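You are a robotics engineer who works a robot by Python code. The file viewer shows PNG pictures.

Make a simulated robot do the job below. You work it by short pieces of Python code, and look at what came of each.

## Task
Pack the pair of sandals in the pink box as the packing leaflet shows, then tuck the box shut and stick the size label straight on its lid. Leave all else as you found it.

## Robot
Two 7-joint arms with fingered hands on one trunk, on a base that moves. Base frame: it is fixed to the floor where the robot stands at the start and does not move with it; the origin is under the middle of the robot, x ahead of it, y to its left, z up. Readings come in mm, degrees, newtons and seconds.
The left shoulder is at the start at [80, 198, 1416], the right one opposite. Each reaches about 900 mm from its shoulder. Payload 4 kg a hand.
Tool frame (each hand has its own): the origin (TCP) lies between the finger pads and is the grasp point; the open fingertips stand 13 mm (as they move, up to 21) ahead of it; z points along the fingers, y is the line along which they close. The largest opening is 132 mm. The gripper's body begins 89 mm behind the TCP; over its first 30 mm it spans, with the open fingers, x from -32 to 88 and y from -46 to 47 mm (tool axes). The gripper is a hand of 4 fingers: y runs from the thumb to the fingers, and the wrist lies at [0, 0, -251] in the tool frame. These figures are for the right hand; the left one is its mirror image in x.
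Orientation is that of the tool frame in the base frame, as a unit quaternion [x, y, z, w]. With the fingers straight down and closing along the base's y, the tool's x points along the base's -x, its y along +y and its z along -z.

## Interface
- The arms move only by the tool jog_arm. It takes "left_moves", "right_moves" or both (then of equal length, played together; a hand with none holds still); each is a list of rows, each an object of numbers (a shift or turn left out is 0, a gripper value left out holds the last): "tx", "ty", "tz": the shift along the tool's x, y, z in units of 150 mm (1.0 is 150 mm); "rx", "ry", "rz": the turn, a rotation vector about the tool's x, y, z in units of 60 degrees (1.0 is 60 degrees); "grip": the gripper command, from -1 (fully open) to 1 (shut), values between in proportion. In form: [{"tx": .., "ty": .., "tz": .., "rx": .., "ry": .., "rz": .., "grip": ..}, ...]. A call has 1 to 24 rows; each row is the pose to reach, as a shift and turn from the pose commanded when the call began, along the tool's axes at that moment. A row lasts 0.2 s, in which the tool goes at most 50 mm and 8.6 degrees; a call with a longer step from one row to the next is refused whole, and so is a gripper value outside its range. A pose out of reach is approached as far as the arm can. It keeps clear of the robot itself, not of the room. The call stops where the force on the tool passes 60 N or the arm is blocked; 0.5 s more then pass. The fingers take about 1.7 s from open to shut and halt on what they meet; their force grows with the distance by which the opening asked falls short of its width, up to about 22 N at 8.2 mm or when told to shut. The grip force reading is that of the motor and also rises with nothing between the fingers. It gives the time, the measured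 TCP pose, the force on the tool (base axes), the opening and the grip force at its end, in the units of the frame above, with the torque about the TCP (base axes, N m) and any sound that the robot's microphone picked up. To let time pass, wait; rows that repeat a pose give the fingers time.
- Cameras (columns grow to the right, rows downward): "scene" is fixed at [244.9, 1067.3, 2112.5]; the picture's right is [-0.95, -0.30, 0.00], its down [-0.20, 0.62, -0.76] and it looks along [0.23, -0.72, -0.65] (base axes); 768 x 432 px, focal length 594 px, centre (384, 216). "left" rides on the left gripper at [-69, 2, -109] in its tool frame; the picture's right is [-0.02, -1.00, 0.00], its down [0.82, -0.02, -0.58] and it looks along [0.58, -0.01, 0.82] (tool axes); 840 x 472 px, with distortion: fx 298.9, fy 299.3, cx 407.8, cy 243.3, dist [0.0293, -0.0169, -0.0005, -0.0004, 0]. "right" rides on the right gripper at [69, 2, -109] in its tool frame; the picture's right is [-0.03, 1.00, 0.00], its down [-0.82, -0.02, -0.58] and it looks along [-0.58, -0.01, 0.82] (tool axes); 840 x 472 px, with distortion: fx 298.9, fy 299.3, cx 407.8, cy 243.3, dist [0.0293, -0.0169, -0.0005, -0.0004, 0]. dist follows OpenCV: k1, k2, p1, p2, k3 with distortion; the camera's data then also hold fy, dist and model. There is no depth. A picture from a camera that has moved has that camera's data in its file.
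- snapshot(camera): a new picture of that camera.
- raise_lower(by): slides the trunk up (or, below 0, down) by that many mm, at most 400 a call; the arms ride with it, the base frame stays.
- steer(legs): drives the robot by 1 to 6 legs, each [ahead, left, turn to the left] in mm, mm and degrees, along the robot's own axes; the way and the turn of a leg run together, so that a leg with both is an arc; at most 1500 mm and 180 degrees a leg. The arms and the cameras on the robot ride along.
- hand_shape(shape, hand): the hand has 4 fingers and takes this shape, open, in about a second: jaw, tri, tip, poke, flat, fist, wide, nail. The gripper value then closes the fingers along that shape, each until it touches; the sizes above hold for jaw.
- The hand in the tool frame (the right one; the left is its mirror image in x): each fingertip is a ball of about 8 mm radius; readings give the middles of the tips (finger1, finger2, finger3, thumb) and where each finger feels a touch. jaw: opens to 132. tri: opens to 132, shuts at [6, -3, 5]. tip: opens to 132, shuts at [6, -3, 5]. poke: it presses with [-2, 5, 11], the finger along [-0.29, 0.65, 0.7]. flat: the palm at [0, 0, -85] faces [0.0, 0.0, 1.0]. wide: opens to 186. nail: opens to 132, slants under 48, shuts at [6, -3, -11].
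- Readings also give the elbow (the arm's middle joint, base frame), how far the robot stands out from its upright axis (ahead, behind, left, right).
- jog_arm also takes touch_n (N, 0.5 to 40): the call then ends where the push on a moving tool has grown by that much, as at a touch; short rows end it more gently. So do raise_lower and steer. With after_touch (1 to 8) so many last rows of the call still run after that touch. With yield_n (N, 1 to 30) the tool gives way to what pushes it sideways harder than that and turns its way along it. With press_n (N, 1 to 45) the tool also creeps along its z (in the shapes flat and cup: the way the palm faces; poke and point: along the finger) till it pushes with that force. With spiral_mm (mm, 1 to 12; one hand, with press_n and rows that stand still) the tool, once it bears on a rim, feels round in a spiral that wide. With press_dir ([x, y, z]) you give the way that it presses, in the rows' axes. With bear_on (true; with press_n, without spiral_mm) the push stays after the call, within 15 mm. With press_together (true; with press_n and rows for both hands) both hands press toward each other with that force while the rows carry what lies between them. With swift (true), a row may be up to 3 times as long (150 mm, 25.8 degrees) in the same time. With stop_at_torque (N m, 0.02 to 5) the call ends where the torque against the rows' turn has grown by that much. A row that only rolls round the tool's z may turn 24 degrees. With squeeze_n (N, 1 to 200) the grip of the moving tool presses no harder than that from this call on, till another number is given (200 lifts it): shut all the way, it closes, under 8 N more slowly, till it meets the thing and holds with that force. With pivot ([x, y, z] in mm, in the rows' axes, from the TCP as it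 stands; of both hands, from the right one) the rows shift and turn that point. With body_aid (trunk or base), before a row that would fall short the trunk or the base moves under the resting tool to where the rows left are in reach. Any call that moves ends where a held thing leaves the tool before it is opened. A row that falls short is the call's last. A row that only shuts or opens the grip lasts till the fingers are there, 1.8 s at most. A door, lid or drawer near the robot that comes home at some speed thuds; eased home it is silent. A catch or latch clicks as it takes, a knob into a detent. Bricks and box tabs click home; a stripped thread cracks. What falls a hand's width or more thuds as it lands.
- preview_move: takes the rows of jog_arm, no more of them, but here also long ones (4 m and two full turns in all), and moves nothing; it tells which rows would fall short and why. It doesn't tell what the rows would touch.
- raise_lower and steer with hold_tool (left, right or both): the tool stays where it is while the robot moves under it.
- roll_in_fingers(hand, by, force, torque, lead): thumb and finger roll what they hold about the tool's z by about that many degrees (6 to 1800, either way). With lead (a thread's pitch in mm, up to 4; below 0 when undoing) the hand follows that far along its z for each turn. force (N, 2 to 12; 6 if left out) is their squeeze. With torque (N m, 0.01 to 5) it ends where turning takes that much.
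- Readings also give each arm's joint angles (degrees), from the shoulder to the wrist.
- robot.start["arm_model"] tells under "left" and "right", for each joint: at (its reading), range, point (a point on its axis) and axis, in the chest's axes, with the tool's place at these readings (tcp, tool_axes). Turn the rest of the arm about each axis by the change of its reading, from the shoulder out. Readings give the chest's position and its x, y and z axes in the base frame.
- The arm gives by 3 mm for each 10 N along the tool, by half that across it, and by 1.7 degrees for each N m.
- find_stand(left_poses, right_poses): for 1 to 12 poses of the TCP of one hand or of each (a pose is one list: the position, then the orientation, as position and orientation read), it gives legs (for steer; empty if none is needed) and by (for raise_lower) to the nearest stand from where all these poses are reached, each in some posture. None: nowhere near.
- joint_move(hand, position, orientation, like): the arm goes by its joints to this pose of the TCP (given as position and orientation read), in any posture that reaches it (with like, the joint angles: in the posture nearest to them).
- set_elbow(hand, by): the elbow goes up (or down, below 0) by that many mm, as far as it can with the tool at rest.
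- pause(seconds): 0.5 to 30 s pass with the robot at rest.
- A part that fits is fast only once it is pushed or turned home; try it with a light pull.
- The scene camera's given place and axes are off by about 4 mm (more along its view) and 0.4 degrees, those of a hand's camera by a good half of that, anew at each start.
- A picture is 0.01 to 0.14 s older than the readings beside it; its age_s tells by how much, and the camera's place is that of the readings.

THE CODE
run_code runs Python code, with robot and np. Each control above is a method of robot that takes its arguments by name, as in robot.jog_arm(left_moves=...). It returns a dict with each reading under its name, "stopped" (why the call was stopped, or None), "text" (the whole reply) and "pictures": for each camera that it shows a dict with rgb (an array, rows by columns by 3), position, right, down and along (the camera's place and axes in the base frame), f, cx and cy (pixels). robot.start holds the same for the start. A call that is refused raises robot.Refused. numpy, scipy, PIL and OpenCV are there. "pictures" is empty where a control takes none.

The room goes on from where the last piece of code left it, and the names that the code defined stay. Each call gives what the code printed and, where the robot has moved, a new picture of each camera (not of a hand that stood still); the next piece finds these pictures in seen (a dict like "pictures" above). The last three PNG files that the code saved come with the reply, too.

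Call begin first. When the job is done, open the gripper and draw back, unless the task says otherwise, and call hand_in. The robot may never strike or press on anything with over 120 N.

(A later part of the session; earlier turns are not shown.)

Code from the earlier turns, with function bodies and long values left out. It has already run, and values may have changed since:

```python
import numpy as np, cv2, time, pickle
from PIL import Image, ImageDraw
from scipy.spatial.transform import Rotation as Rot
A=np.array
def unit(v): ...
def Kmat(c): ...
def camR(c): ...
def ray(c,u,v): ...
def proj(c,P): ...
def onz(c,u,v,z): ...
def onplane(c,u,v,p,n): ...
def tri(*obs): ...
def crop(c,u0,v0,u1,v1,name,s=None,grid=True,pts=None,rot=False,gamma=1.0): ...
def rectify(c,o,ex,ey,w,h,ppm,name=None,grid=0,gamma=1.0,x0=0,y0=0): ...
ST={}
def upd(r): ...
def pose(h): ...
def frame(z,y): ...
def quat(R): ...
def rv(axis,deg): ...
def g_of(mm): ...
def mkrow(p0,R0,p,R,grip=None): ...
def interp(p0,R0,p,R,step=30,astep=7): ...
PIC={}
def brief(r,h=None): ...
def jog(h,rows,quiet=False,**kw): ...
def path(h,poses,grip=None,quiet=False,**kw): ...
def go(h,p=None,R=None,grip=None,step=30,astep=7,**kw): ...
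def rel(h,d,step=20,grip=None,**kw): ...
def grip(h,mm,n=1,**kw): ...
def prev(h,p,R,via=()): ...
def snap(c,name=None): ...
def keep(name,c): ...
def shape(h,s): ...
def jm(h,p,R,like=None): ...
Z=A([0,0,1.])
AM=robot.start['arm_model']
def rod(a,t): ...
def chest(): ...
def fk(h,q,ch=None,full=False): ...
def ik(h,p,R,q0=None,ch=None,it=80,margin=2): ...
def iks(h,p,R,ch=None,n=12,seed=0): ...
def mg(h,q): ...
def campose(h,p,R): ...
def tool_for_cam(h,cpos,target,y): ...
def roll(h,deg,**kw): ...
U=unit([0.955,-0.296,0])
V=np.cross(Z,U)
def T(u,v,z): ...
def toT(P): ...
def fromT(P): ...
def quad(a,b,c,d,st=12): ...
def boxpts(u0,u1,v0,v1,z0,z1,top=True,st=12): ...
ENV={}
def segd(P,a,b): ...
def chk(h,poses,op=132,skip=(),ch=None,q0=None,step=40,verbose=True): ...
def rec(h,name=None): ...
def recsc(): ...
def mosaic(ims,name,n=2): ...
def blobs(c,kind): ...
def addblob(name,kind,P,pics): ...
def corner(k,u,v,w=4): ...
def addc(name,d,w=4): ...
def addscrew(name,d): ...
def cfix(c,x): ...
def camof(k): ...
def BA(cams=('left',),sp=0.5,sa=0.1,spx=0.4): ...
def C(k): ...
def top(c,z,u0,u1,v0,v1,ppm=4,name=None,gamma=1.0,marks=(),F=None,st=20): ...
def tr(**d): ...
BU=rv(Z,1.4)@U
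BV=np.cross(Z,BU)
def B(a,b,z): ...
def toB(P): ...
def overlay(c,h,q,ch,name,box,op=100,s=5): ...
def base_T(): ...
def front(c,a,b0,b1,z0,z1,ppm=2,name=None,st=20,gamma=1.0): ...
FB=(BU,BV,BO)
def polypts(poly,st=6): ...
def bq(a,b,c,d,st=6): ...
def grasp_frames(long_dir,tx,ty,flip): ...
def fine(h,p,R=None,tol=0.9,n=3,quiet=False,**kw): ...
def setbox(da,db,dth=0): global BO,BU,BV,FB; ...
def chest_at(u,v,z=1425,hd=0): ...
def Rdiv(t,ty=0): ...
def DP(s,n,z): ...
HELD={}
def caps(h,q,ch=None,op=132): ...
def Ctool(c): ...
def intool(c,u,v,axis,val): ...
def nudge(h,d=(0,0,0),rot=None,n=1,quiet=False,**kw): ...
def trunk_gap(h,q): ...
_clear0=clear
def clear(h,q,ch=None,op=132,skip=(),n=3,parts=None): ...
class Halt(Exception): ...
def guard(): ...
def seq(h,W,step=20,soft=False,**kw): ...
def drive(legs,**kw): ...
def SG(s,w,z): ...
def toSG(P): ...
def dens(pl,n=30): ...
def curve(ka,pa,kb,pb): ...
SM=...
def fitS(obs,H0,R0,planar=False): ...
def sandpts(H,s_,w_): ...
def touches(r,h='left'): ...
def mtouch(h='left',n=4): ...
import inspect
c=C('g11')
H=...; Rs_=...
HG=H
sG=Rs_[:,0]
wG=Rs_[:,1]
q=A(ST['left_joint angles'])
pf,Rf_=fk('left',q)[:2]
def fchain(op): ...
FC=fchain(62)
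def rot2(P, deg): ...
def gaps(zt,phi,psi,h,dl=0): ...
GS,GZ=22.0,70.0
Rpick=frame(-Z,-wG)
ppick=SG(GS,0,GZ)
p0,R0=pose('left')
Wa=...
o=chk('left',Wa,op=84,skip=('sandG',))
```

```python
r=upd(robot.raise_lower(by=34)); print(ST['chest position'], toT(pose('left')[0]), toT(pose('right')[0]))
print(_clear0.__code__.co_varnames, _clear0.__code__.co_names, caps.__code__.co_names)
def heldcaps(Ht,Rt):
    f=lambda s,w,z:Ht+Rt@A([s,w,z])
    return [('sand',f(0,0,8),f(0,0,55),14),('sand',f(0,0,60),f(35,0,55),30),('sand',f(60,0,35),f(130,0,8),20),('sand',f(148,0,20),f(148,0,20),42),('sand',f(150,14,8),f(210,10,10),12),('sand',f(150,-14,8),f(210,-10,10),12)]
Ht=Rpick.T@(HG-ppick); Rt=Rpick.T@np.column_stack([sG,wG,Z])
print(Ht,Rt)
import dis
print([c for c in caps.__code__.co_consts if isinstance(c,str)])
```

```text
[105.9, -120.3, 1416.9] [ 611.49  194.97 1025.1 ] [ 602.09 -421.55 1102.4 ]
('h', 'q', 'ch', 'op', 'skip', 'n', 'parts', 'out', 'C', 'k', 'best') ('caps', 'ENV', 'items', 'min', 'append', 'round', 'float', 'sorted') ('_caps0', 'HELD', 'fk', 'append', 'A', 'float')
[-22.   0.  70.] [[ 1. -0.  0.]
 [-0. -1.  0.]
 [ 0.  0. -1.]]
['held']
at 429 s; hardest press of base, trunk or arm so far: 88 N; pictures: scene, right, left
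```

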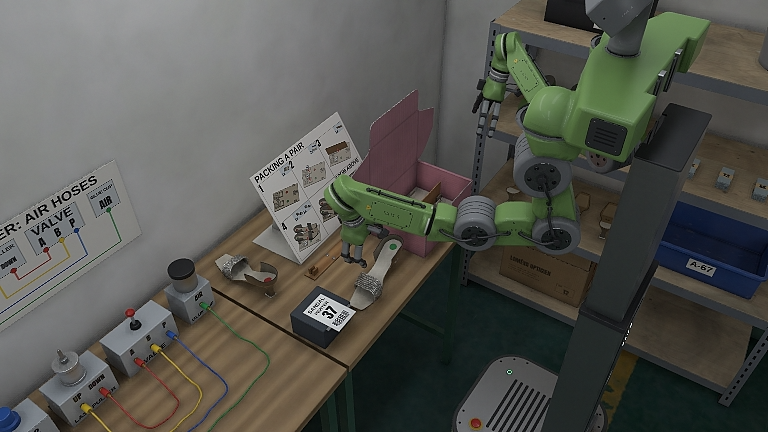

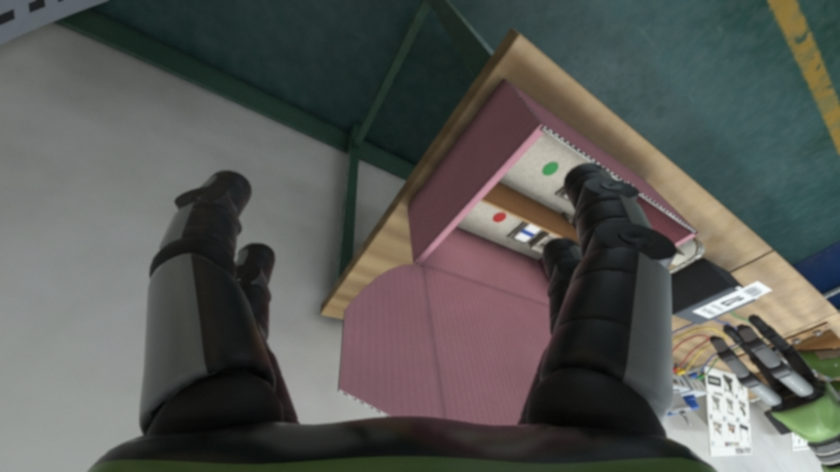

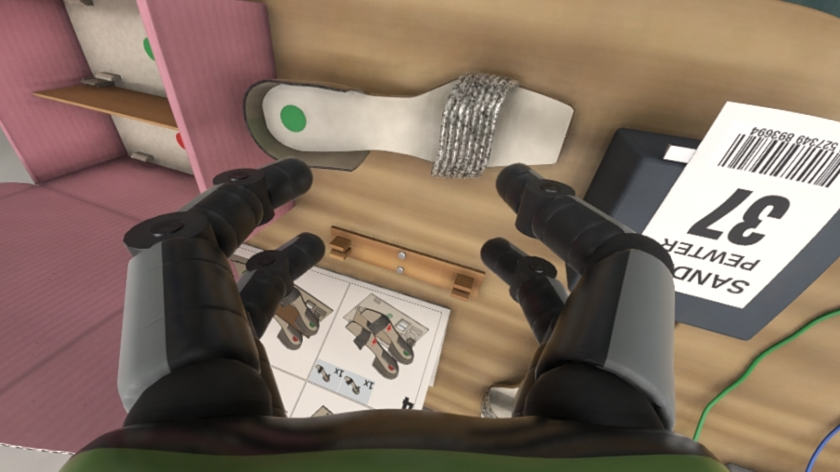

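```python
q_p=chk('left',Wa,op=84,skip=('sandG',))
HELD['left']=[(a,b,r) for n,a,b,r in heldcaps(Ht,Rt)]
def toolfor(Hw,Rw,Ht,Rt):
    R=Rw@Rt.T; return Hw-R@Ht,R
def lanepose(a,h,roll=0,pitch=0,b=99.5,yaw=0):
    Rw=rv(Z,yaw)@np.column_stack([-BV,BU,Z])
    Rw=rv(BV,roll)@rv(BU,pitch)@Rw     # roll + = top toward +a ; pitch + = toe down
    return B(a,b,855.5+h),Rw
Hw,Rw=lanepose(-50.5,10,5,2.5); print('toe',toB(Hw+Rw@A([175,0,0])),'cup',toB(Hw+Rw@A([0,0,70])))
pl,Rl=toolfor(Hw,Rw,Ht,Rt)
Wb=[(ppick+Z*140,Rpick),(T(560,80,1060),frame(-Z,unit(U-V))),(T(540,60,1060),frame(-Z,-V)),(T(545,20,1060),frame(-Z,unit(-U-V))),(B(-50.5,77.5,1060),frame(-Z,-BU)),(pl+Z*60,Rl),(pl,Rl)]
# check from the pick pose
def chk2(h,W,start,q0,**kw):
    sv=(ST[h+'_position'],ST[h+'_orientation'])
    ST[h+'_position']=list(start[0]); ST[h+'_orientation']=list(Rot.from_matrix(start[1]).as_quat())
    try: return chk(h,W,q0=q0,**kw)
    finally: ST[h+'_position'],ST[h+'_orientation']=sv
try:
    chk2('left',Wb,(ppick+Z*20,Rpick),q_p,op=54,skip=('sandG',))
finally: HELD.pop('left')
```

```text
[ 600.  150. 1030.] q [   6.  -29.   91.   46.   52. -138.  -43.] err 0.0 worst [(36, 'TRUNK', 'j3'), (118, 'disp', 'tip'), (118, 'lid', 'fin')] end [(40, 'TRUNK', 'j3'), (116, 'box', 'tip'), (120, 'lid', 'fin')]
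[ 600.  130. 1030.] q [   3.  -30.   93.   44.   51. -136.    4.] err 0.2 worst [(41, 'TRUNK', 'j3'), (112, 'box', 'tip'), (112, 'lid', 'fin')] end [(46, 'TRUNK', 'j3'), (88, 'lid', 'fin'), (101, 'box', 'tip')]
[ 621.15   71.53 1030.  ] q [  -6.  -24.   93.   36.   49. -133.   61.] err 0.2 worst [(49, 'TRUNK', 'j3'), (81, 'lid', 'fin'), (97, 'box', 'tip')] end [(61, 'lid', 'fin'), (67, 'TRUNK', 'j3'), (78, 'box', 'tip')]
[621.15  71.53 960.  ] q [  -6.  -22.   81.   39.   41. -121.   53.] err 0.0 worst [(47, 'box', 'tip'), (60, 'lid', 'fin'), (68, 'TRUNK', 'j3')] end [(47, 'box', 'tip'), (60, 'lid', 'fin'), (68, 'TRUNK', 'j3')]
[621.15  71.53 920.  ] q [  -6.  -20.   74.   39.   38. -114.   50.] err 0.0 worst [(44, 'box', 'fin'), (57, 'table', 'tip'), (66, 'lid', 'fin')] end [(44, 'box', 'fin'), (57, 'table', 'tip'), (66, 'lid', 'fin')]
toe [-51.17 -75.33 857.9 ] cup [-44.4   96.45 935.17]
[ 621.15   71.53 1060.  ] q [  -6.  -22.   93.   39.   56. -142.   68.] err 0.0 worst [(13, 'table', 'held'), (26, 'box', 'held'), (28, 'disp', 'held')] end [(54, 'box', 'held'), (65, 'lid', 'fin'), (68, 'TRUNK', 'j3')]
[ 560.   80. 1060.] q [  -5.  -38.   92.   61.   65. -154.   26.] err 0.3 worst [(55, 'box', 'held'), (66, 'TRUNK', 'j3'), (73, 'disp', 'held')] end [(67, 'TRUNK', 'j3'), (68, 'box', 'held'), (94, 'lid', 'held')]
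[ 540.   60. 1060.] q [  -9.  -40.   88.   70.   72. -162.   -8.] err 0.1 worst [(10, 'lid', 'held'), (41, 'box', 'held'), (77, 'div', 'held')] end [(10, 'lid', 'held'), (41, 'box', 'held'), (77, 'div', 'held')]
[ 545.   20. 1060.] q [ -15.  -36.   86.   67.   72. -162.  -47.] err 0.2 worst [(10, 'box', 'held'), (16, 'lid', 'held'), (47, 'div', 'held')] end [(33, 'box', 'held'), (44, 'div', 'held'), (57, 'lid', 'held')]
[ 602.22  -75.02 1060.  ] q [ -26.   -8.   69.   56.   72. -162.  -80.] err 0.0 worst [(25, 'box', 'held'), (49, 'div', 'held'), (93, 'lid', 'held')] end [(29, 'box', 'held'), (56, 'div', 'held'), (89, 'lid', 'fin')]
[608.3  -77.91 994.21] q [ -26.    2.   51.   57.   66. -155.  -87.] err 0.0 worst [(9, 'box', 'held'), (9, 'div', 'held'), (47, 'table', 'held')] end [(9, 'box', 'held'), (9, 'div', 'held'), (47, 'table', 'held')]
[608.3  -77.91 934.21] q [ -26.    6.   34.   63.   55. -141.  -98.] err 0.0 worst [(-13, 'table', 'held'), (0, 'box', 'fin'), (0, 'div', 'tip')] end [(-13, 'table', 'held'), (0, 'box', 'fin'), (0, 'div', 'tip')]
at 429 s; hardest press of base, trunk or arm so far: 88 N; pictures: none, as the robot has not moved
```

```python
grip('left',84,quiet=True)
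seq('left',Wa[:4],step=25)
c=rec('left','g12')
crop(C('g12'),260,40,560,330,'/tmp/a.png',s=3,pts=[SG(*SM[n]) for n in SM])
```

```text
left T [623.37  72.19 959.7 ] B [-25.75 224.15 959.7 ] F [-0.6, 0.2, -0.9] M [-0.01, -0.02, 0.03] q [-5.4, -21.9, 81.2, 41.6, 44.1, -125.4, 55.9] open 81.7
Traceback (most recent call last):
  File "code127", line 4, in <module>
    crop(C('g12'),260,40,560,330,'/tmp/a.png',s=3,pts=[SG(*SM[n]) for n in SM])
    ~~~~^^^^^^^^^^^^^^^^^^^^^^^^^^^^^^^^^^^^^^^^^^^^^^^^^^^^^^^^^^^^^^^^^^^^^^^
ValueError: too many values to unpack (expected 2)
at 436 s; hardest press of base, trunk or arm so far: 88 N; pictures: scene, left
```

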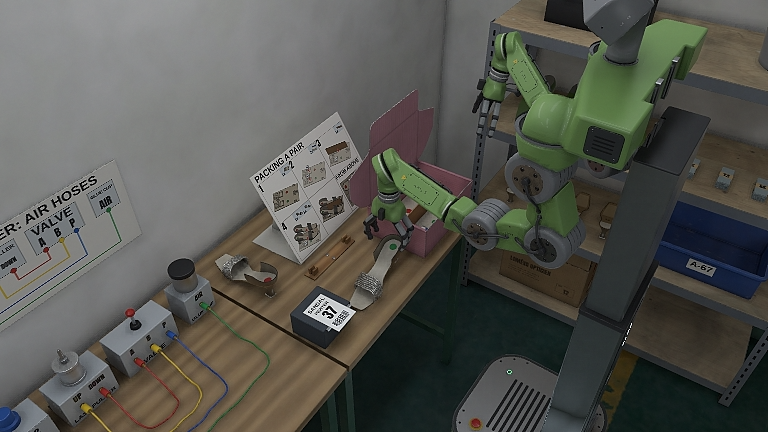

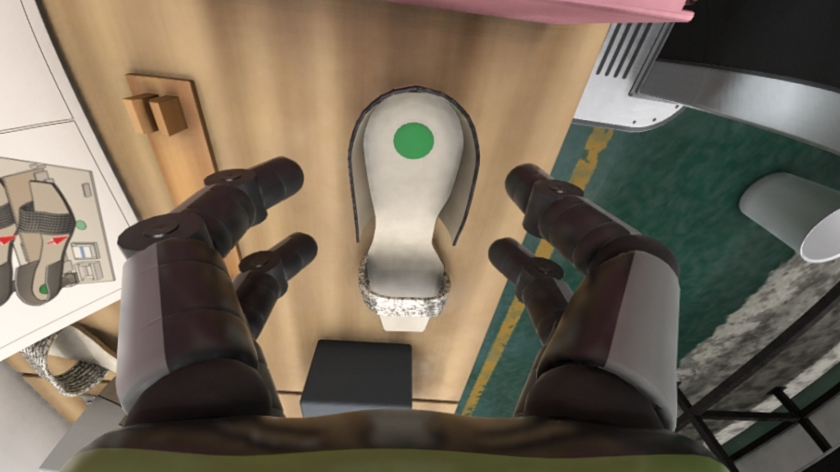

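```python
c=C('g12')
crop(c,330,70,500,340,'/tmp/a.png',s=4)
H,Rs_=fitS([(c,'toeL',424,331),(c,'toeR',384,331),(c,'dot',413.7,140.5),(c,'cupLtop',455,245),(c,'cupRtop',358,243)],HG,np.column_stack([sG,wG,Z]),planar=True)
print(toSG(H),toT(Rs_[:,0]))
nrm=unit(sG*11.5+Z*91.6)
for uv_ in [(414,86),(385,93),(362,115),(351,140),(348,160),(352,200),(358,243),(440,92),(465,112),(477,135),(480,160),(470,205),(455,245)]:
    print(uv_,toSG(onplane(c,*uv_,SG(-30,0,81),nrm)))
```

```text
res px [[-1.2, 0.5], [0.3, -0.4], [-1.5, -0.2], [1.1, 0.5], [1.1, -0.3]]
[-1.16  2.73  0.  ] [-0.1   0.99  0.  ]
(414, 86) [-27.94   2.89  80.74]
(385, 93) [-24.97  -9.23  80.37]
(362, 115) [-15.8  -19.67  79.22]
(351, 140) [ -4.4  -25.77  77.79]
(348, 160) [  5.66 -28.33  76.52]
(352, 200) [ 28.94 -28.83  73.6 ]
(358, 243) [ 60.36 -28.41  69.66]
(440, 92) [-25.94  13.89  80.49]
(465, 112) [-18.24  25.6   79.52]
(477, 135) [-8.3  32.69 78.28]
(480, 160) [ 3.89 36.39 76.75]
(470, 205) [30.31 35.89 73.43]
(455, 245) [60.14 31.53 69.68]
at 436 s; hardest press of base, trunk or arm so far: 88 N; pictures: a.png
```

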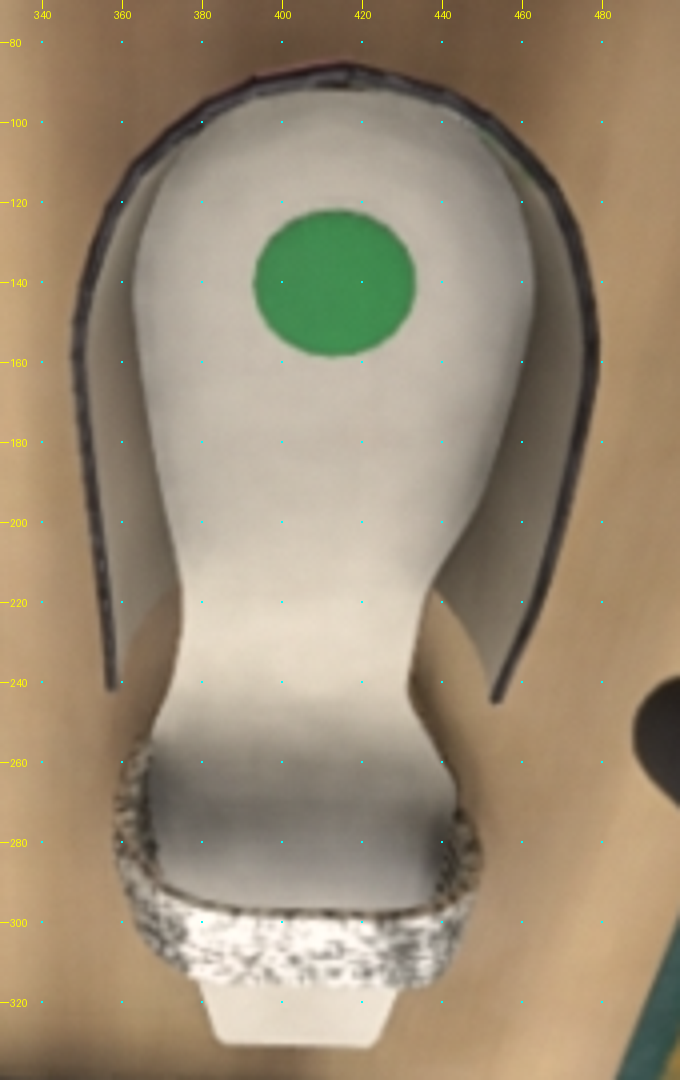

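```python
HG=H+wG*0.5; sG=Rs_[:,0]; wG=Rs_[:,1]
GS,GZ=28.0,68.0
Rpick=frame(-Z,-wG); ppick=SG(GS,0,GZ)
fine('left',ppick+Z*30,Rpick)
r=go('left',ppick,Rpick,step=10,touch_n=4); fine('left',ppick,Rpick)
r=grip('left',62,quiet=True); print(ST['left_opening'],r.get('left_touch'))
r=jog('left',[{'grip':1}]*2,squeeze_n=200); print(r.get('left_touch'))
c=rec('left','g13')
```

```text
left at T [618.32  77.01 948.  ] B [-30.69 229.09 948.  ] F [-0.5, 0.2, 0.5]
left p=[ 612.8 -110.9  918. ] z=[0.0, 0.0, -1.0] y=[0.981, -0.196, 0.0] F=[0.6, -0.2, 0.7] M=[-0.01, 0.02, 0.0] open=81.7 gf=0.0 | left joints allow a turn about the tool's z of: [240.0, -120.0]
left at T [618.16  75.49 918.  ] B [-30.88 227.58 918.  ] F [0.6, -0.2, 0.7]
62.1 None
left p=[ 612.9 -110.4  918. ] z=[0.0, 0.0, -1.0] y=[0.981, -0.196, 0.0] F=[1.7, 0.4, -0.5] M=[-0.06, 0.03, -0.05] open=53.7 gf=22.0 | left_mean force: [0.3, 0.23, 0.11] | left_touch: [[-18.0, 30.0, 3.7], [19.2, 31.0, 3.8], [18.3, -28.9, 4.1], [-18.1, -30.2, 4.4]] | right_mean force: [-0.29, 0.19, -0.15] | left joints allow a turn about the tool's z of: [240.0, -120.0]
[[-18.0, 30.0, 3.7], [19.2, 31.0, 3.8], [18.3, -28.9, 4.1], [-18.1, -30.2, 4.4]]
at 442 s; hardest press of base, trunk or arm so far: 88 N; pictures: scene, left
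```

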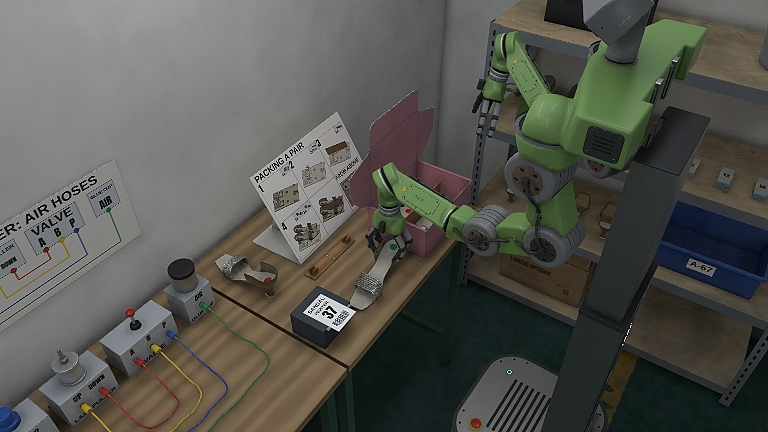

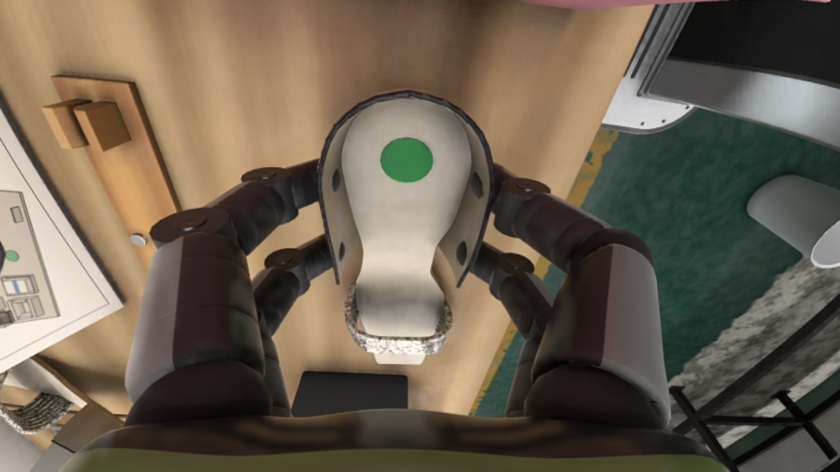

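```python
r=rel('left',[0,0,40],step=8)
r=upd(robot.pause(seconds=1)); print(r['left_mean force'], r.get('left_touch'))
c=rec('left','g14')
a=PIC['g13']['rgb'][70:380,300:510]; b=c['rgb'][70:380,300:510]
Image.fromarray(np.hstack([a,b])).resize((1260,930),Image.LANCZOS).save('/tmp/a.png')
crop(C('g14'),300,70,510,380,'/tmp/b.png',s=3)
```

```text
left p=[ 610.4 -110.2  958.8] z=[0.001, -0.004, -1.0] y=[0.981, -0.194, 0.002] F=[-0.2, -0.6, -2.0] M=[-0.07, 0.0, -0.02] open=53.7 gf=21.7 | left_touch: [[-18.3, 30.3, 3.5], [19.4, 30.5, 3.9], [17.2, -28.3, 4.3], [-19.5, -29.7, 4.4]] | left joints allow a turn about the tool's z of: [250.0, -120.0]
[0.09, 0.03, -1.86] [[-17.4, 30.1, 3.8], [19.3, 30.5, 4.0], [18.3, -28.9, 4.4], [-19.3, -30.0, 4.1]]
at 444 s; hardest press of base, trunk or arm so far: 88 N; pictures: scene, left, a.png, b.png
```

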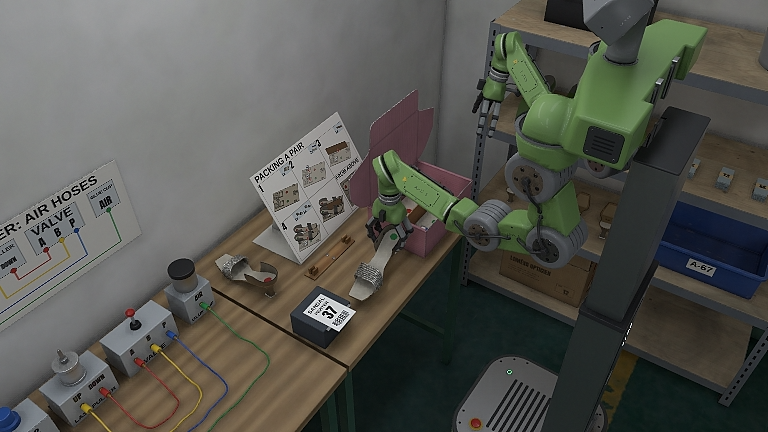

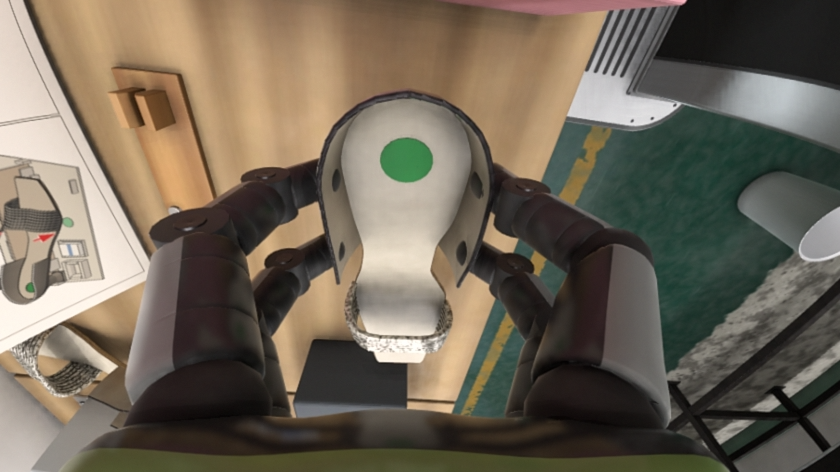

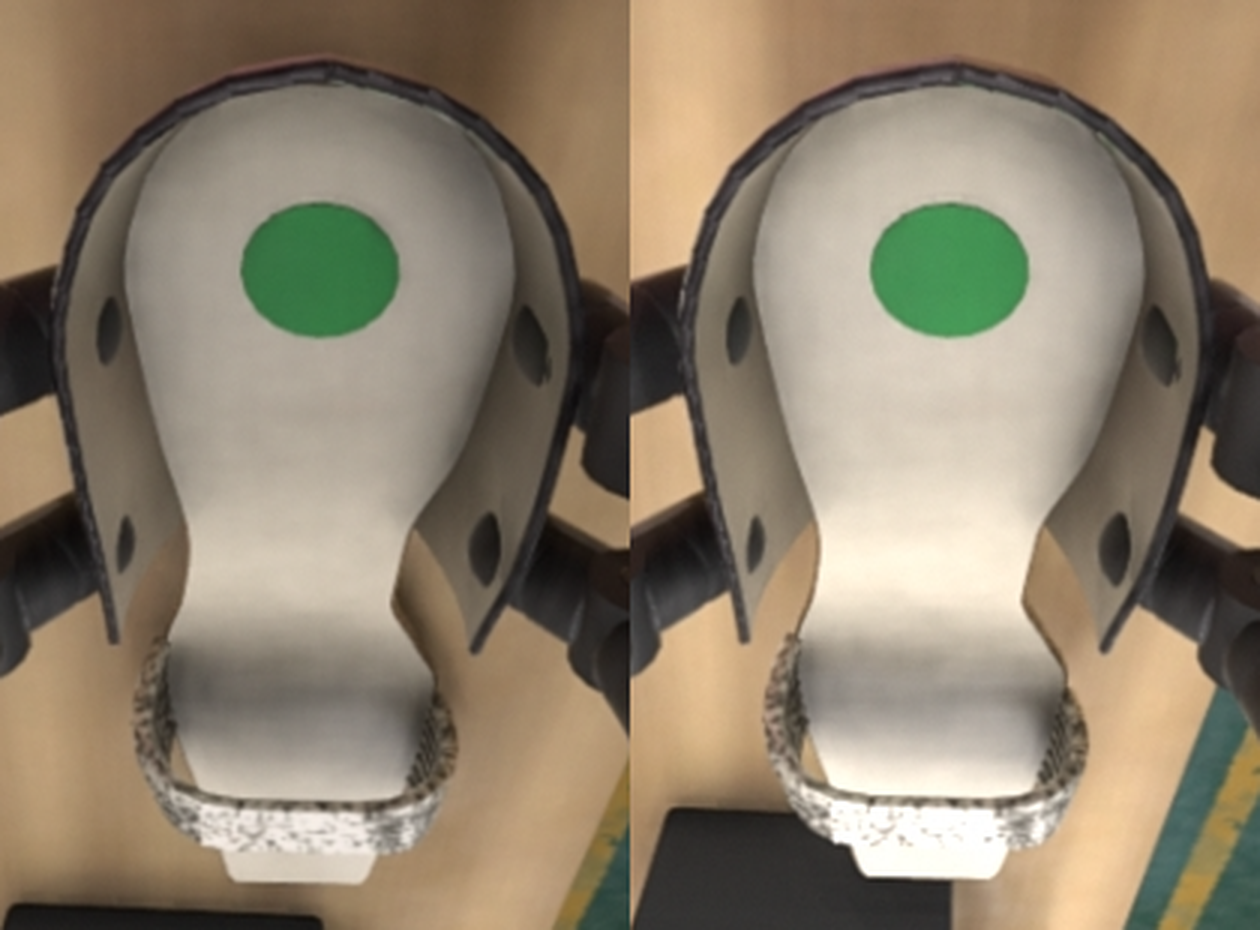

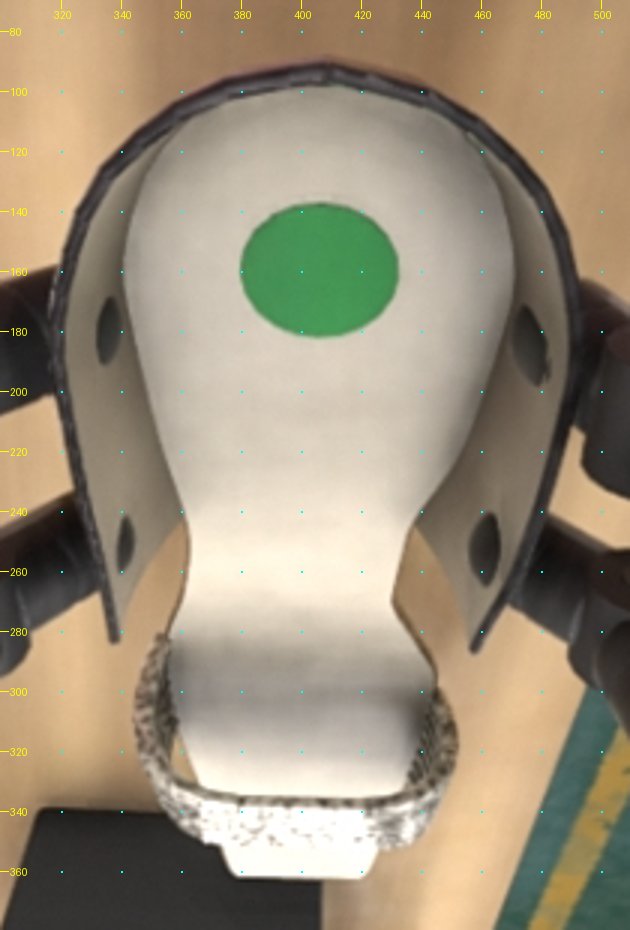

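```python
c=C('g13')
H,Rs_=fitS([(c,'toeL',421,364),(c,'toeR',378,363.5),(c,'dot',406.5,159.3),(c,'cupLtop',457,287),(c,'cupRtop',337.5,283.5)],HG,np.column_stack([sG,wG,Z]),planar=True)
pt,Rt_=PIC['g13']['tool']
Ht=Rt_.T@(H-pt); Rt=Rt_.T@Rs_
print(Ht, Rot.from_matrix(np.diag([1,-1,-1])@Rt).as_rotvec(degrees=True))
Rt=Rt@rv([0,1,0],0.6)   # toe sag
HELD['left']=[(a,b,r) for n,a,b,r in heldcaps(Ht,Rt)]
ENV.pop('sandG',None)
Wb=[(T(612,80,1050),pose('left')[1]),(T(560,80,1050),frame(-Z,unit(U-V))),(T(530,70,1052),frame(-Z,-V)),(T(535,30,1052),frame(-Z,unit(-U-V))),(B(-60,90,1050),frame(-Z,-BU))]
chk('left',Wb,op=54)
```

```text
res px [[-1.0, 0.3], [-1.6, 0.0], [-2.5, -0.4], [3.2, 0.1], [1.2, 0.7]]
[-27.98   0.49  68.  ] [ 0.    0.   -0.23]
[ 612.   80. 1050.] q [  -4.  -24.   93.   44.   59. -146.   70.] err 0.0 worst [(28, 'disp', 'held'), (30, 'box', 'held'), (47, 'table', 'held')] end [(52, 'box', 'held'), (63, 'disp', 'held'), (64, 'TRUNK', 'j3')]
[ 560.   80. 1050.] q [  -5.  -37.   91.   63.   69. -158.   30.] err 0.2 worst [(52, 'box', 'held'), (63, 'disp', 'held'), (64, 'TRUNK', 'j3')] end [(61, 'box', 'held'), (67, 'TRUNK', 'j3'), (96, 'lid', 'held')]
[ 530.   70. 1052.] q [  -7.  -45.   92.   71.   72. -162.  -10.] err 0.1 worst [(27, 'lid', 'held'), (44, 'box', 'held'), (76, 'TRUNK', 'j3')] end [(27, 'lid', 'held'), (44, 'box', 'held'), (76, 'TRUNK', 'j3')]
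[ 535.   30. 1052.] q [ -14.  -41.   91.   68.   72. -162.  -48.] err 0.2 worst [(2, 'box', 'held'), (37, 'div', 'held'), (41, 'lid', 'held')] end [(18, 'box', 'held'), (41, 'div', 'held'), (72, 'lid', 'held')]
[ 592.41  -62.76 1050.  ] q [ -25.  -13.   76.   55.   72. -162.  -81.] err 0.0 worst [(15, 'box', 'held'), (54, 'div', 'held'), (98, 'lid', 'fin')] end [(15, 'box', 'held'), (54, 'div', 'held'), (98, 'lid', 'fin')]
at 444 s; hardest press of base, trunk or arm so far: 88 N; pictures: none, as the robot has not moved
```

```python
Wb=[(T(612,80,1054),pose('left')[1]),(T(560,80,1054),frame(-Z,unit(U-V))),(T(535,70,1054),frame(-Z,-V))]
seq('left',Wb,step=20,astep=6)
print(ST['chest position'])
Wb2=[(T(540,30,1054),frame(-Z,unit(-U-V))),(B(-55,90,1050),frame(-Z,-BU))]
seq('left',Wb2,step=20,astep=6)
c=rec('left','g15')
```

```text
left T [ 536.23   71.98 1054.  ] B [-112.88  226.07 1054.  ] F [0.1, -0.3, -1.1] M [0.0, 0.08, -0.03] q [-7.0, -43.4, 91.6, 70.1, 73.9, -163.3, -8.9] open 53.8
[105.4, -121.3, 1401.8]
left T [ 597.01  -62.66 1050.9 ] B [ -55.4    89.99 1050.9 ] F [-0.4, 0.3, -1.2] M [0.12, -0.04, 0.0] q [-24.3, -14.4, 79.0, 50.1, 64.1, -152.7, -89.7] open 53.8
at 454 s; hardest press of base, trunk or arm so far: 88 N; pictures: scene, left
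```

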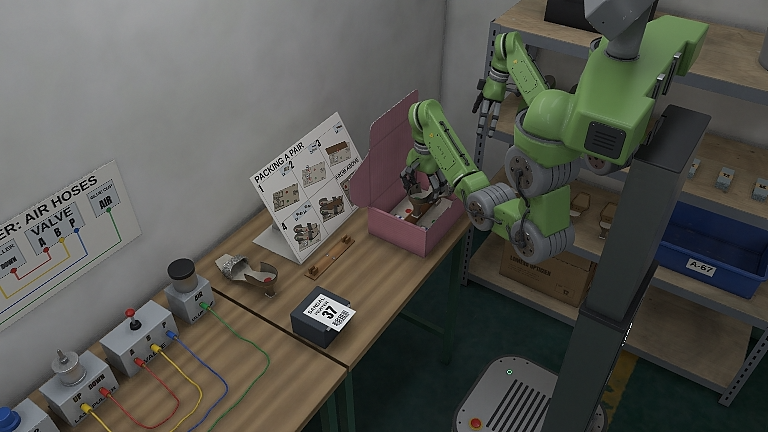

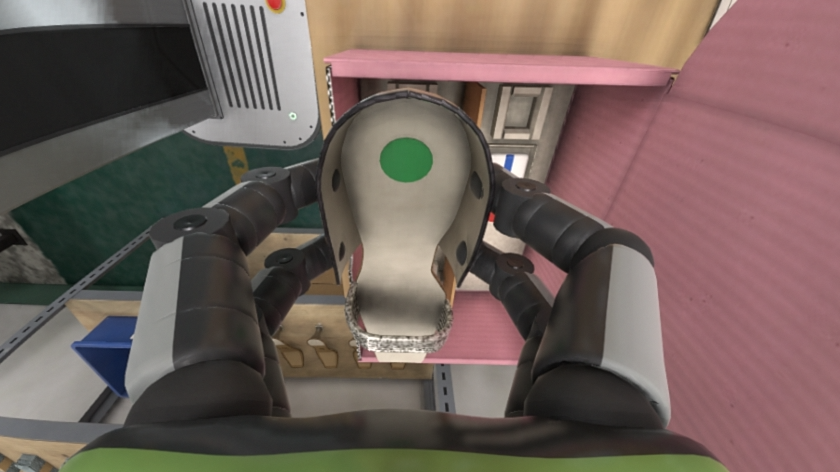

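```python
seq('left',[(B(-50.5,35,1045),frame(-Z,-BU))])
c=rec('left','g16')
mk=[[(a0-12,99.5-14),(a0+12,99.5-14),(a0+12,99.5+14),(a0-12,99.5+14)] for a0 in(-50.5,50.5)]
i1=top(C('g16'),868.5,-110,110,40,150,ppm=4,F=FB,marks=mk)
i2=top(C('g15'),868.5,-110,110,40,150,ppm=4,F=FB,marks=mk)
i3=top(C('g15'),959,-110,110,90,200,ppm=4,F=FB,marks=[[(-103,146),(103,146),(103,138),(-103,138)]])
Image.fromarray(np.hstack([i1,i2,i3])).save('/tmp/a.png')
```

```text
left T [ 602.95 -118.61 1044.5 ] B [ -50.84   33.9  1044.5 ] F [-1.3, 0.3, -1.6] M [0.07, -0.07, 0.0] q [-30.6, -5.7, 73.9, 43.6, 58.4, -145.9, -89.1] open 53.8
at 455 s; hardest press of base, trunk or arm so far: 88 N; pictures: scene, left, a.png
```

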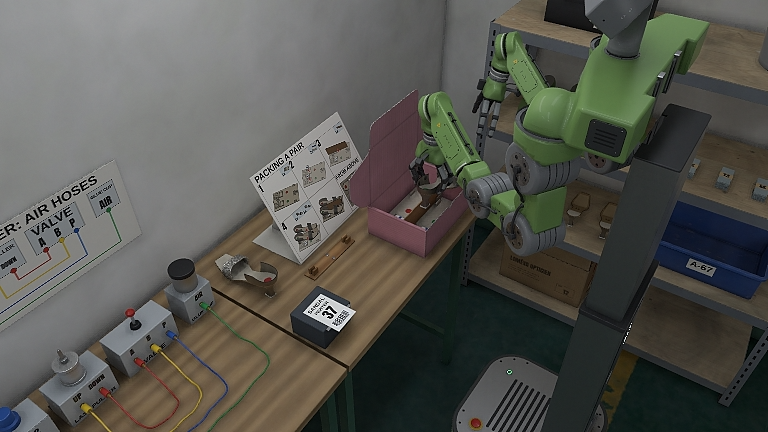

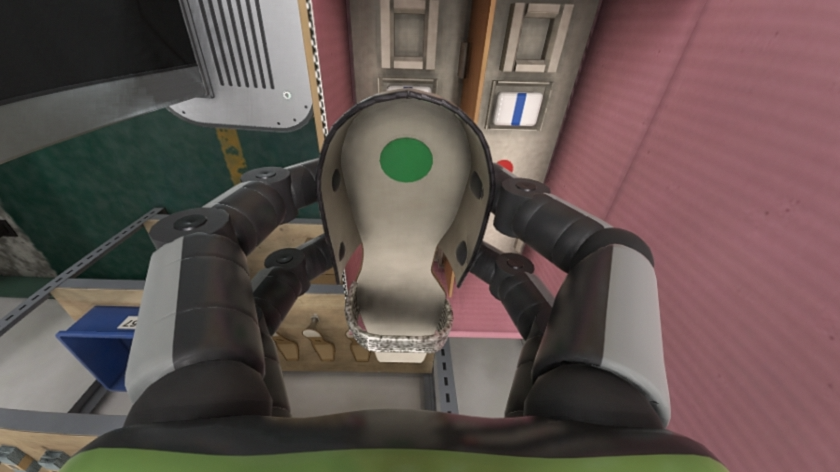

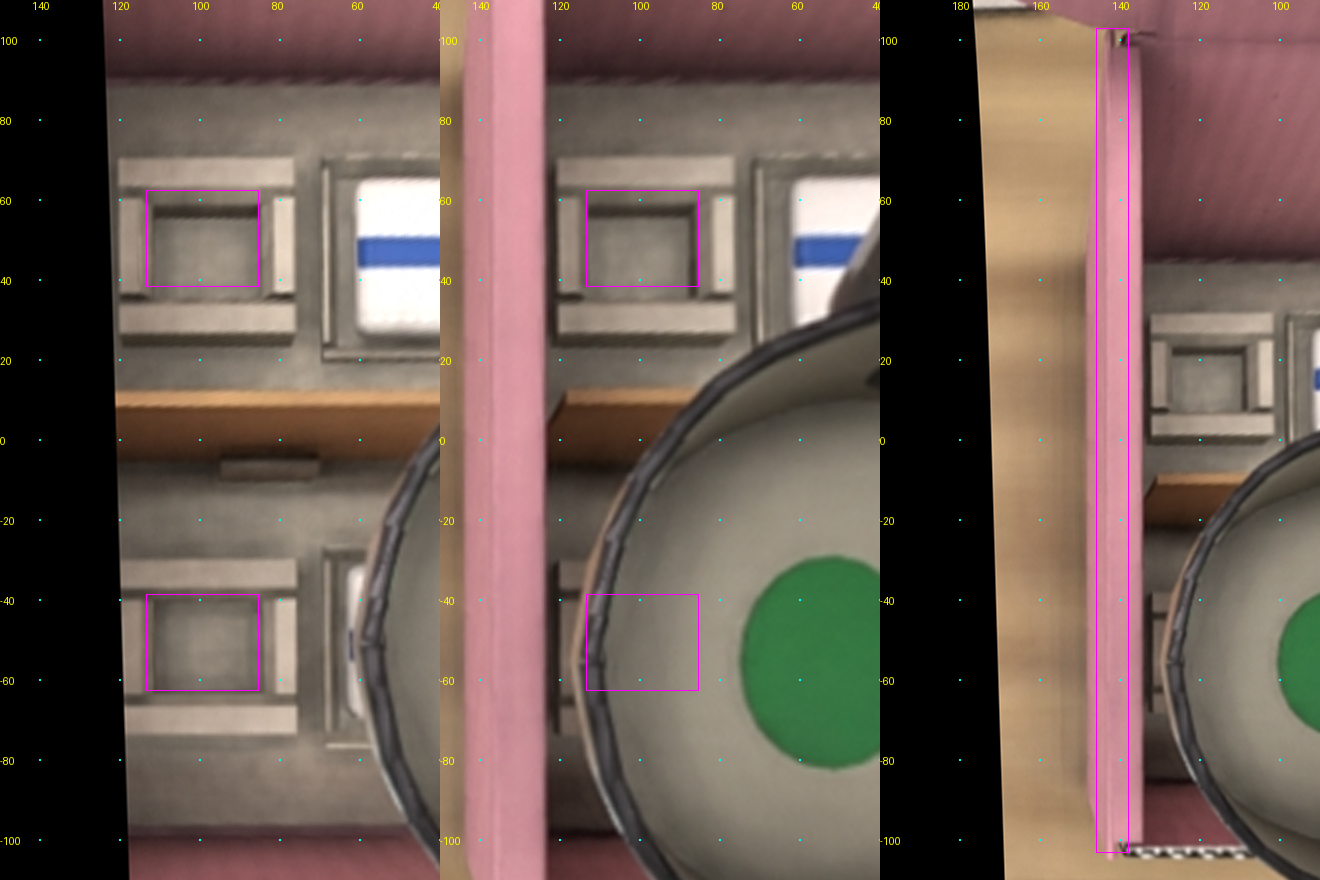

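```python
setbox(-1.3,-1.2,0)
def lp(a,h,roll,pitch,**kw): return toolfor(*lanepose(a,h,roll,pitch,**kw),Ht,Rt)
def heel(h='left'):
    p,R=pose(h); Hh=p+R@Ht; Rw=R@Rt
    e=Rot.from_matrix(np.column_stack([-BV,BU,Z]).T@Rw).as_euler('xyz',degrees=True)
    print('heel B',toB(Hh)-[0,0,855.5],'ball',toB(Hh+Rw@A([175,0,0]))-[0,0,855.5],'rpy',e,'F',ST[h+'_ft_force'],'M',ST[h+'_moment'])
seq('left',[lp(-50.5,128,5.5,3.8)]); fine('left',*lp(-50.5,128,5.5,3.8)); heel()
r=go('left',*lp(-50.5,75,5.5,3.8),step=10,touch_n=3); fine('left',*lp(-50.5,75,5.5,3.8)); heel()
c=rec('left','g17')
```

```text
box at [ 653.32 -152.5     0.  ] 1.3999999999999968
left T [ 608.07  -84.47 1048.3 ] B [ -43.58   69.12 1048.3 ] F [-1.0, 0.6, -2.5] M [0.08, -0.04, 0.03] q [-26.6, -2.8, 76.8, 33.8, 62.4, -151.1, -89.4] open 53.8
left at T [ 607.77  -86.23 1050.  ] B [ -43.92   67.36 1050.  ] F [-0.4, 0.8, -2.0]
heel B [-50.86  99.32 128.64] ball [-51.9  -75.25 116.47] rpy [-5.49  3.99 -0.34] F [-0.4, 0.8, -2.0] M [0.04, -0.02, -0.05]
left p=[ 557.  -262.7  995.9] z=[-0.077, 0.077, -0.994] y=[-0.961, 0.259, 0.094] F=[-0.3, -0.4, -2.3] M=[0.04, -0.04, -0.02] open=53.8 gf=22.2 | left_touch: [[-17.5, 30.6, 3.9], [19.1, 30.8, 4.0], [18.1, -28.9, 3.8], [-17.9, -29.3, 3.6]] | left joints allow a turn about the tool's z of: [90.0, -280.0]
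left at T [607.83 -86.42 995.9 ] B [-43.86  67.17 995.9 ] F [0.6, 0.7, -3.1]
heel B [-50.92  98.54  74.28] ball [-51.9  -76.13  63.64] rpy [-5.58  3.49 -0.32] F [0.6, 0.7, -3.1] M [0.05, -0.01, 0.0]
at 461 s; hardest press of base, trunk or arm so far: 88 N; pictures: scene, left
```

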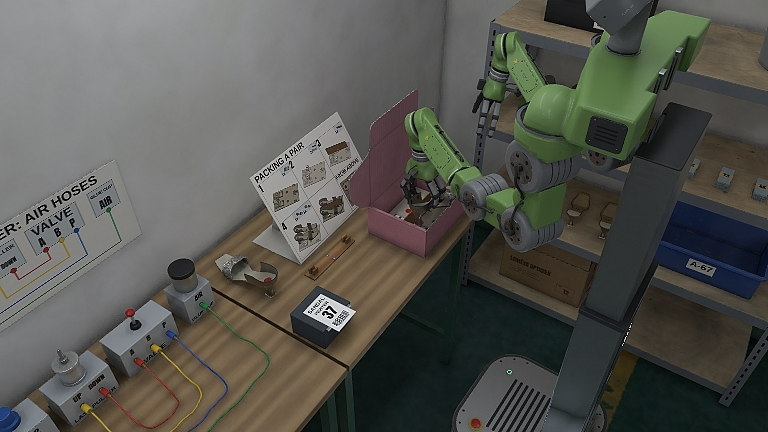

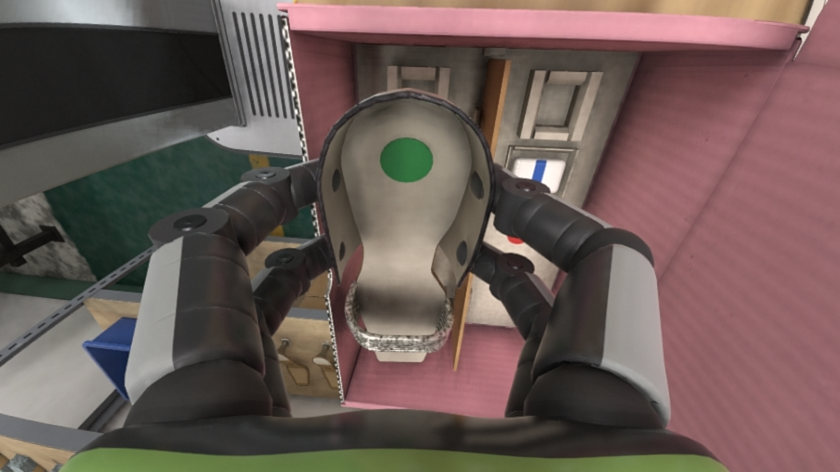

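```python
r=go('left',*lp(-50.5,40,5.5,3.8),step=8,touch_n=2.5); heel()
if not r['stopped']:
    fine('left',*lp(-50.5,30,5.5,3.8),tol=0.7,touch_n=2.5); heel()
    r=nudge('left',-Z*14,n=7,touch_n=2); heel()
    r=upd(robot.pause(seconds=1)); print(r['left_mean force'],r['left_moment'],r.get('left_touch'))
c=rec('left','g18')
```

```text
left p=[ 555.6 -262.2  961.9] z=[-0.081, 0.077, -0.994] y=[-0.958, 0.27, 0.098] F=[0.0, -0.7, -2.8] M=[0.1, -0.05, 0.0] open=53.8 gf=22.1 | left_touch: [[-18.3, 30.6, 4.5], [19.3, 30.8, 3.3], [18.2, -28.8, 4.2], [-18.6, -29.8, 4.4]] | left joints allow a turn about the tool's z of: [90.0, -280.0]
heel B [-50.45  99.09  40.32] ball [-51.93 -75.57  29.5 ] rpy [-5.67  3.55 -0.49] F [0.0, -0.7, -2.8] M [0.1, -0.05, 0.0]
left at T [608.44 -86.34 950.2 ] B [-43.26  67.23 950.2 ] F [0.1, 0.0, -2.4]
heel B [-50.24  98.72  28.62] ball [-51.22 -75.94  17.7 ] rpy [-5.51  3.58 -0.32] F [0.1, 0.0, -2.4] M [0.09, -0.01, 0.06]
left p=[ 555.2 -263.   936.1] z=[-0.078, 0.076, -0.994] y=[-0.959, 0.267, 0.096] F=[0.6, -0.6, -2.6] M=[0.1, -0.04, 0.09] open=53.7 gf=21.9 | left_touch: [[-18.1, 29.6, 3.3], [19.3, 30.3, 3.9], [17.8, -28.6, 3.8], [-19.1, -29.7, 3.7]] | left joints allow a turn about the tool's z of: [70.0, -290.0]
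heel B [-50.51  98.22  14.52] ball [-51.49 -76.43   3.6 ] rpy [-5.51  3.58 -0.32] F [0.6, -0.6, -2.6] M [0.1, -0.04, 0.09]
[0.73, 0.1, -1.79] [0.07, -0.06, 0.09] [[-18.2, 28.9, 4.1], [19.0, 31.0, 3.8], [18.0, -28.7, 4.2], [-18.2, -30.6, 4.8]]
at 467 s; hardest press of base, trunk or arm so far: 88 N; pictures: scene, left
```

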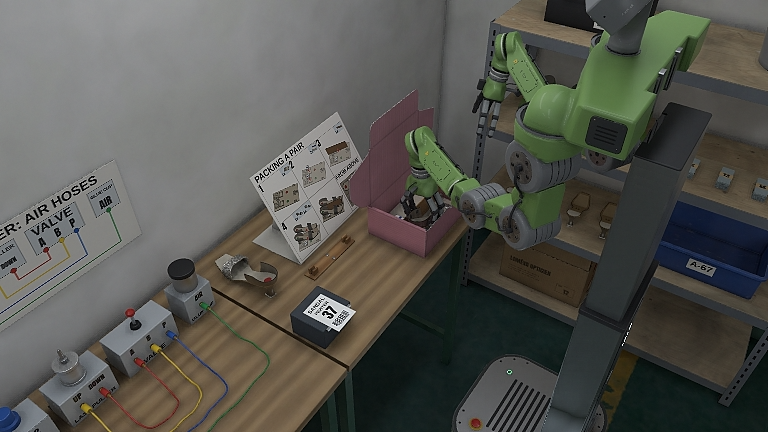

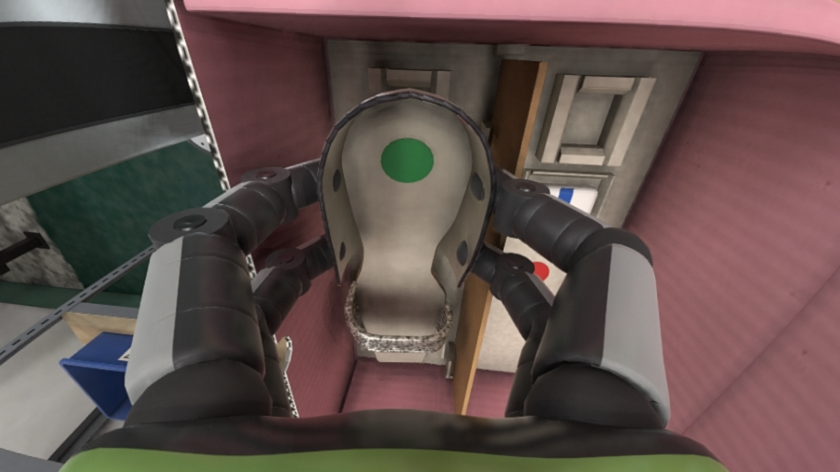

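```python
p0,R0=pose('left'); Hh=p0+R0@Ht
d=rv(Z,0.7)@(p0-Hh)+Hh-p0+BV*1.0
r=nudge('left',d,rot=[0,0,0.7],quiet=True); heel()
r=upd(robot.pause(seconds=0.6)); print(r['left_mean force'],r['left_moment'])
rows=[{'grip':g_of(mm)} for mm in (52,54,56,58,60,61,62,63,64,65,66,67)]
r=jog('left',rows); print(r.get('left_touch'))
r=upd(robot.pause(seconds=1)); print(r['left_mean force'],r['left_moment'],r.get('left_touch'),r['left_opening'],r['left_fingertips'])
c=rec('left','g19')
```

```text
heel B [-50.77  98.8   14.07] ball [-50.01 -75.84   2.79] rpy [-5.42  3.7   0.25] F [-0.2, 0.0, -1.7] M [0.0, 0.01, -0.04]
[0.1, -0.23, -1.99] [0.03, 0.01, 0.03]
left p=[ 556.1 -263.   936.5] z=[-0.078, 0.076, -0.994] y=[-0.961, 0.259, 0.095] F=[-1.8, 0.5, 0.4] M=[-0.04, -0.04, 0.01] open=67.2 gf=0.1 | left_mean force: [-0.08, 0.39, -0.69] | left_touch: [None, [17.8, 63.9, -12.4], [19.3, -52.6, 2.8], None] | right_mean force: [0.04, 0.03, -0.04] | left joints allow a turn about the tool's z of: [70.0, -280.0]
[None, [17.8, 63.9, -12.4], [19.3, -52.6, 2.8], None]
[-1.26, 0.2, 0.35] [-0.02, -0.02, -0.02] [None, [17.6, 62.9, -11.9], [19.1, -51.5, 4.1], None] 67.2 [[-18.4, 41.1, 4.9], [17.5, 42.9, 5.2], [18.4, -41.7, 5.7], [-19.8, -41.4, 5.0]]
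at 472 s; hardest press of base, trunk or arm so far: 88 N; pictures: scene, left
```

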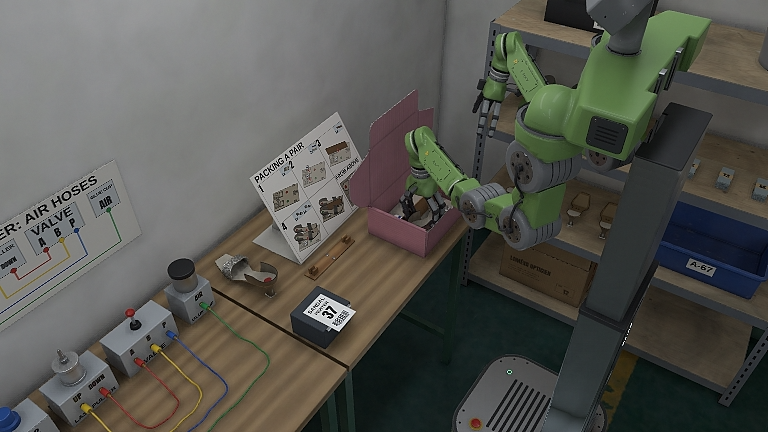

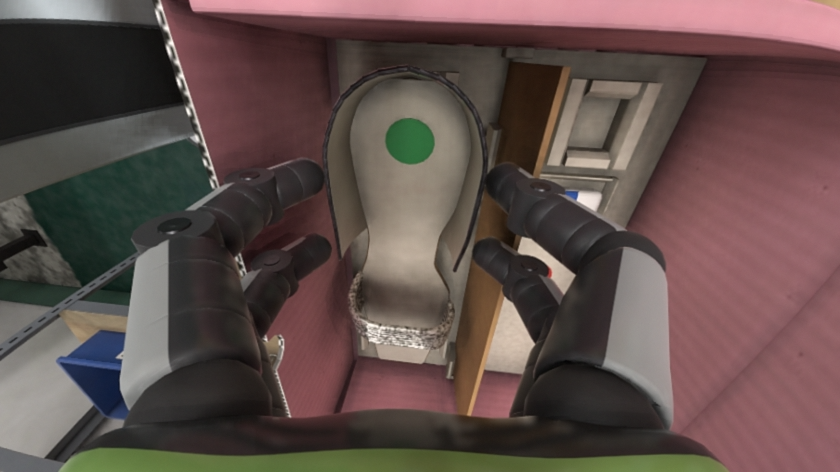

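```python
HELD.pop('left',None)
r=nudge('left',Z*12,n=4,touch_n=4); print(r.get('left_touch'))
r=nudge('left',Z*50,n=4,touch_n=4); print(r.get('left_touch'))
c=rec('left','g20')
seq('left',[(B(-40,45,1030),frame(-Z,-BU))]); grip('left',110,quiet=True)
c=rec('left','g21')
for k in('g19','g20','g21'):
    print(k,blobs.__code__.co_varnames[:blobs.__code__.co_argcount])
```

```text
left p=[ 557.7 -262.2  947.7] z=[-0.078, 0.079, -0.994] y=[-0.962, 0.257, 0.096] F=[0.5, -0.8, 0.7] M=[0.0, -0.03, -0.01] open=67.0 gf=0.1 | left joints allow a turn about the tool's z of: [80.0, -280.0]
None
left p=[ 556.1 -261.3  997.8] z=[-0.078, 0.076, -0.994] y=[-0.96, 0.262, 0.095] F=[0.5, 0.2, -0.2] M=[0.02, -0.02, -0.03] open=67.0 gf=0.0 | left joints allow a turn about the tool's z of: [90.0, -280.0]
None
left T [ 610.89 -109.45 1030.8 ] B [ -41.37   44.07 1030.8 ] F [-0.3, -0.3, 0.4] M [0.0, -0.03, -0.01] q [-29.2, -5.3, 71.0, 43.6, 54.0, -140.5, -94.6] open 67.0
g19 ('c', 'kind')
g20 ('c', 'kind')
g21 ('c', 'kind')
at 478 s; hardest press of base, trunk or arm so far: 88 N; pictures: scene, left
```

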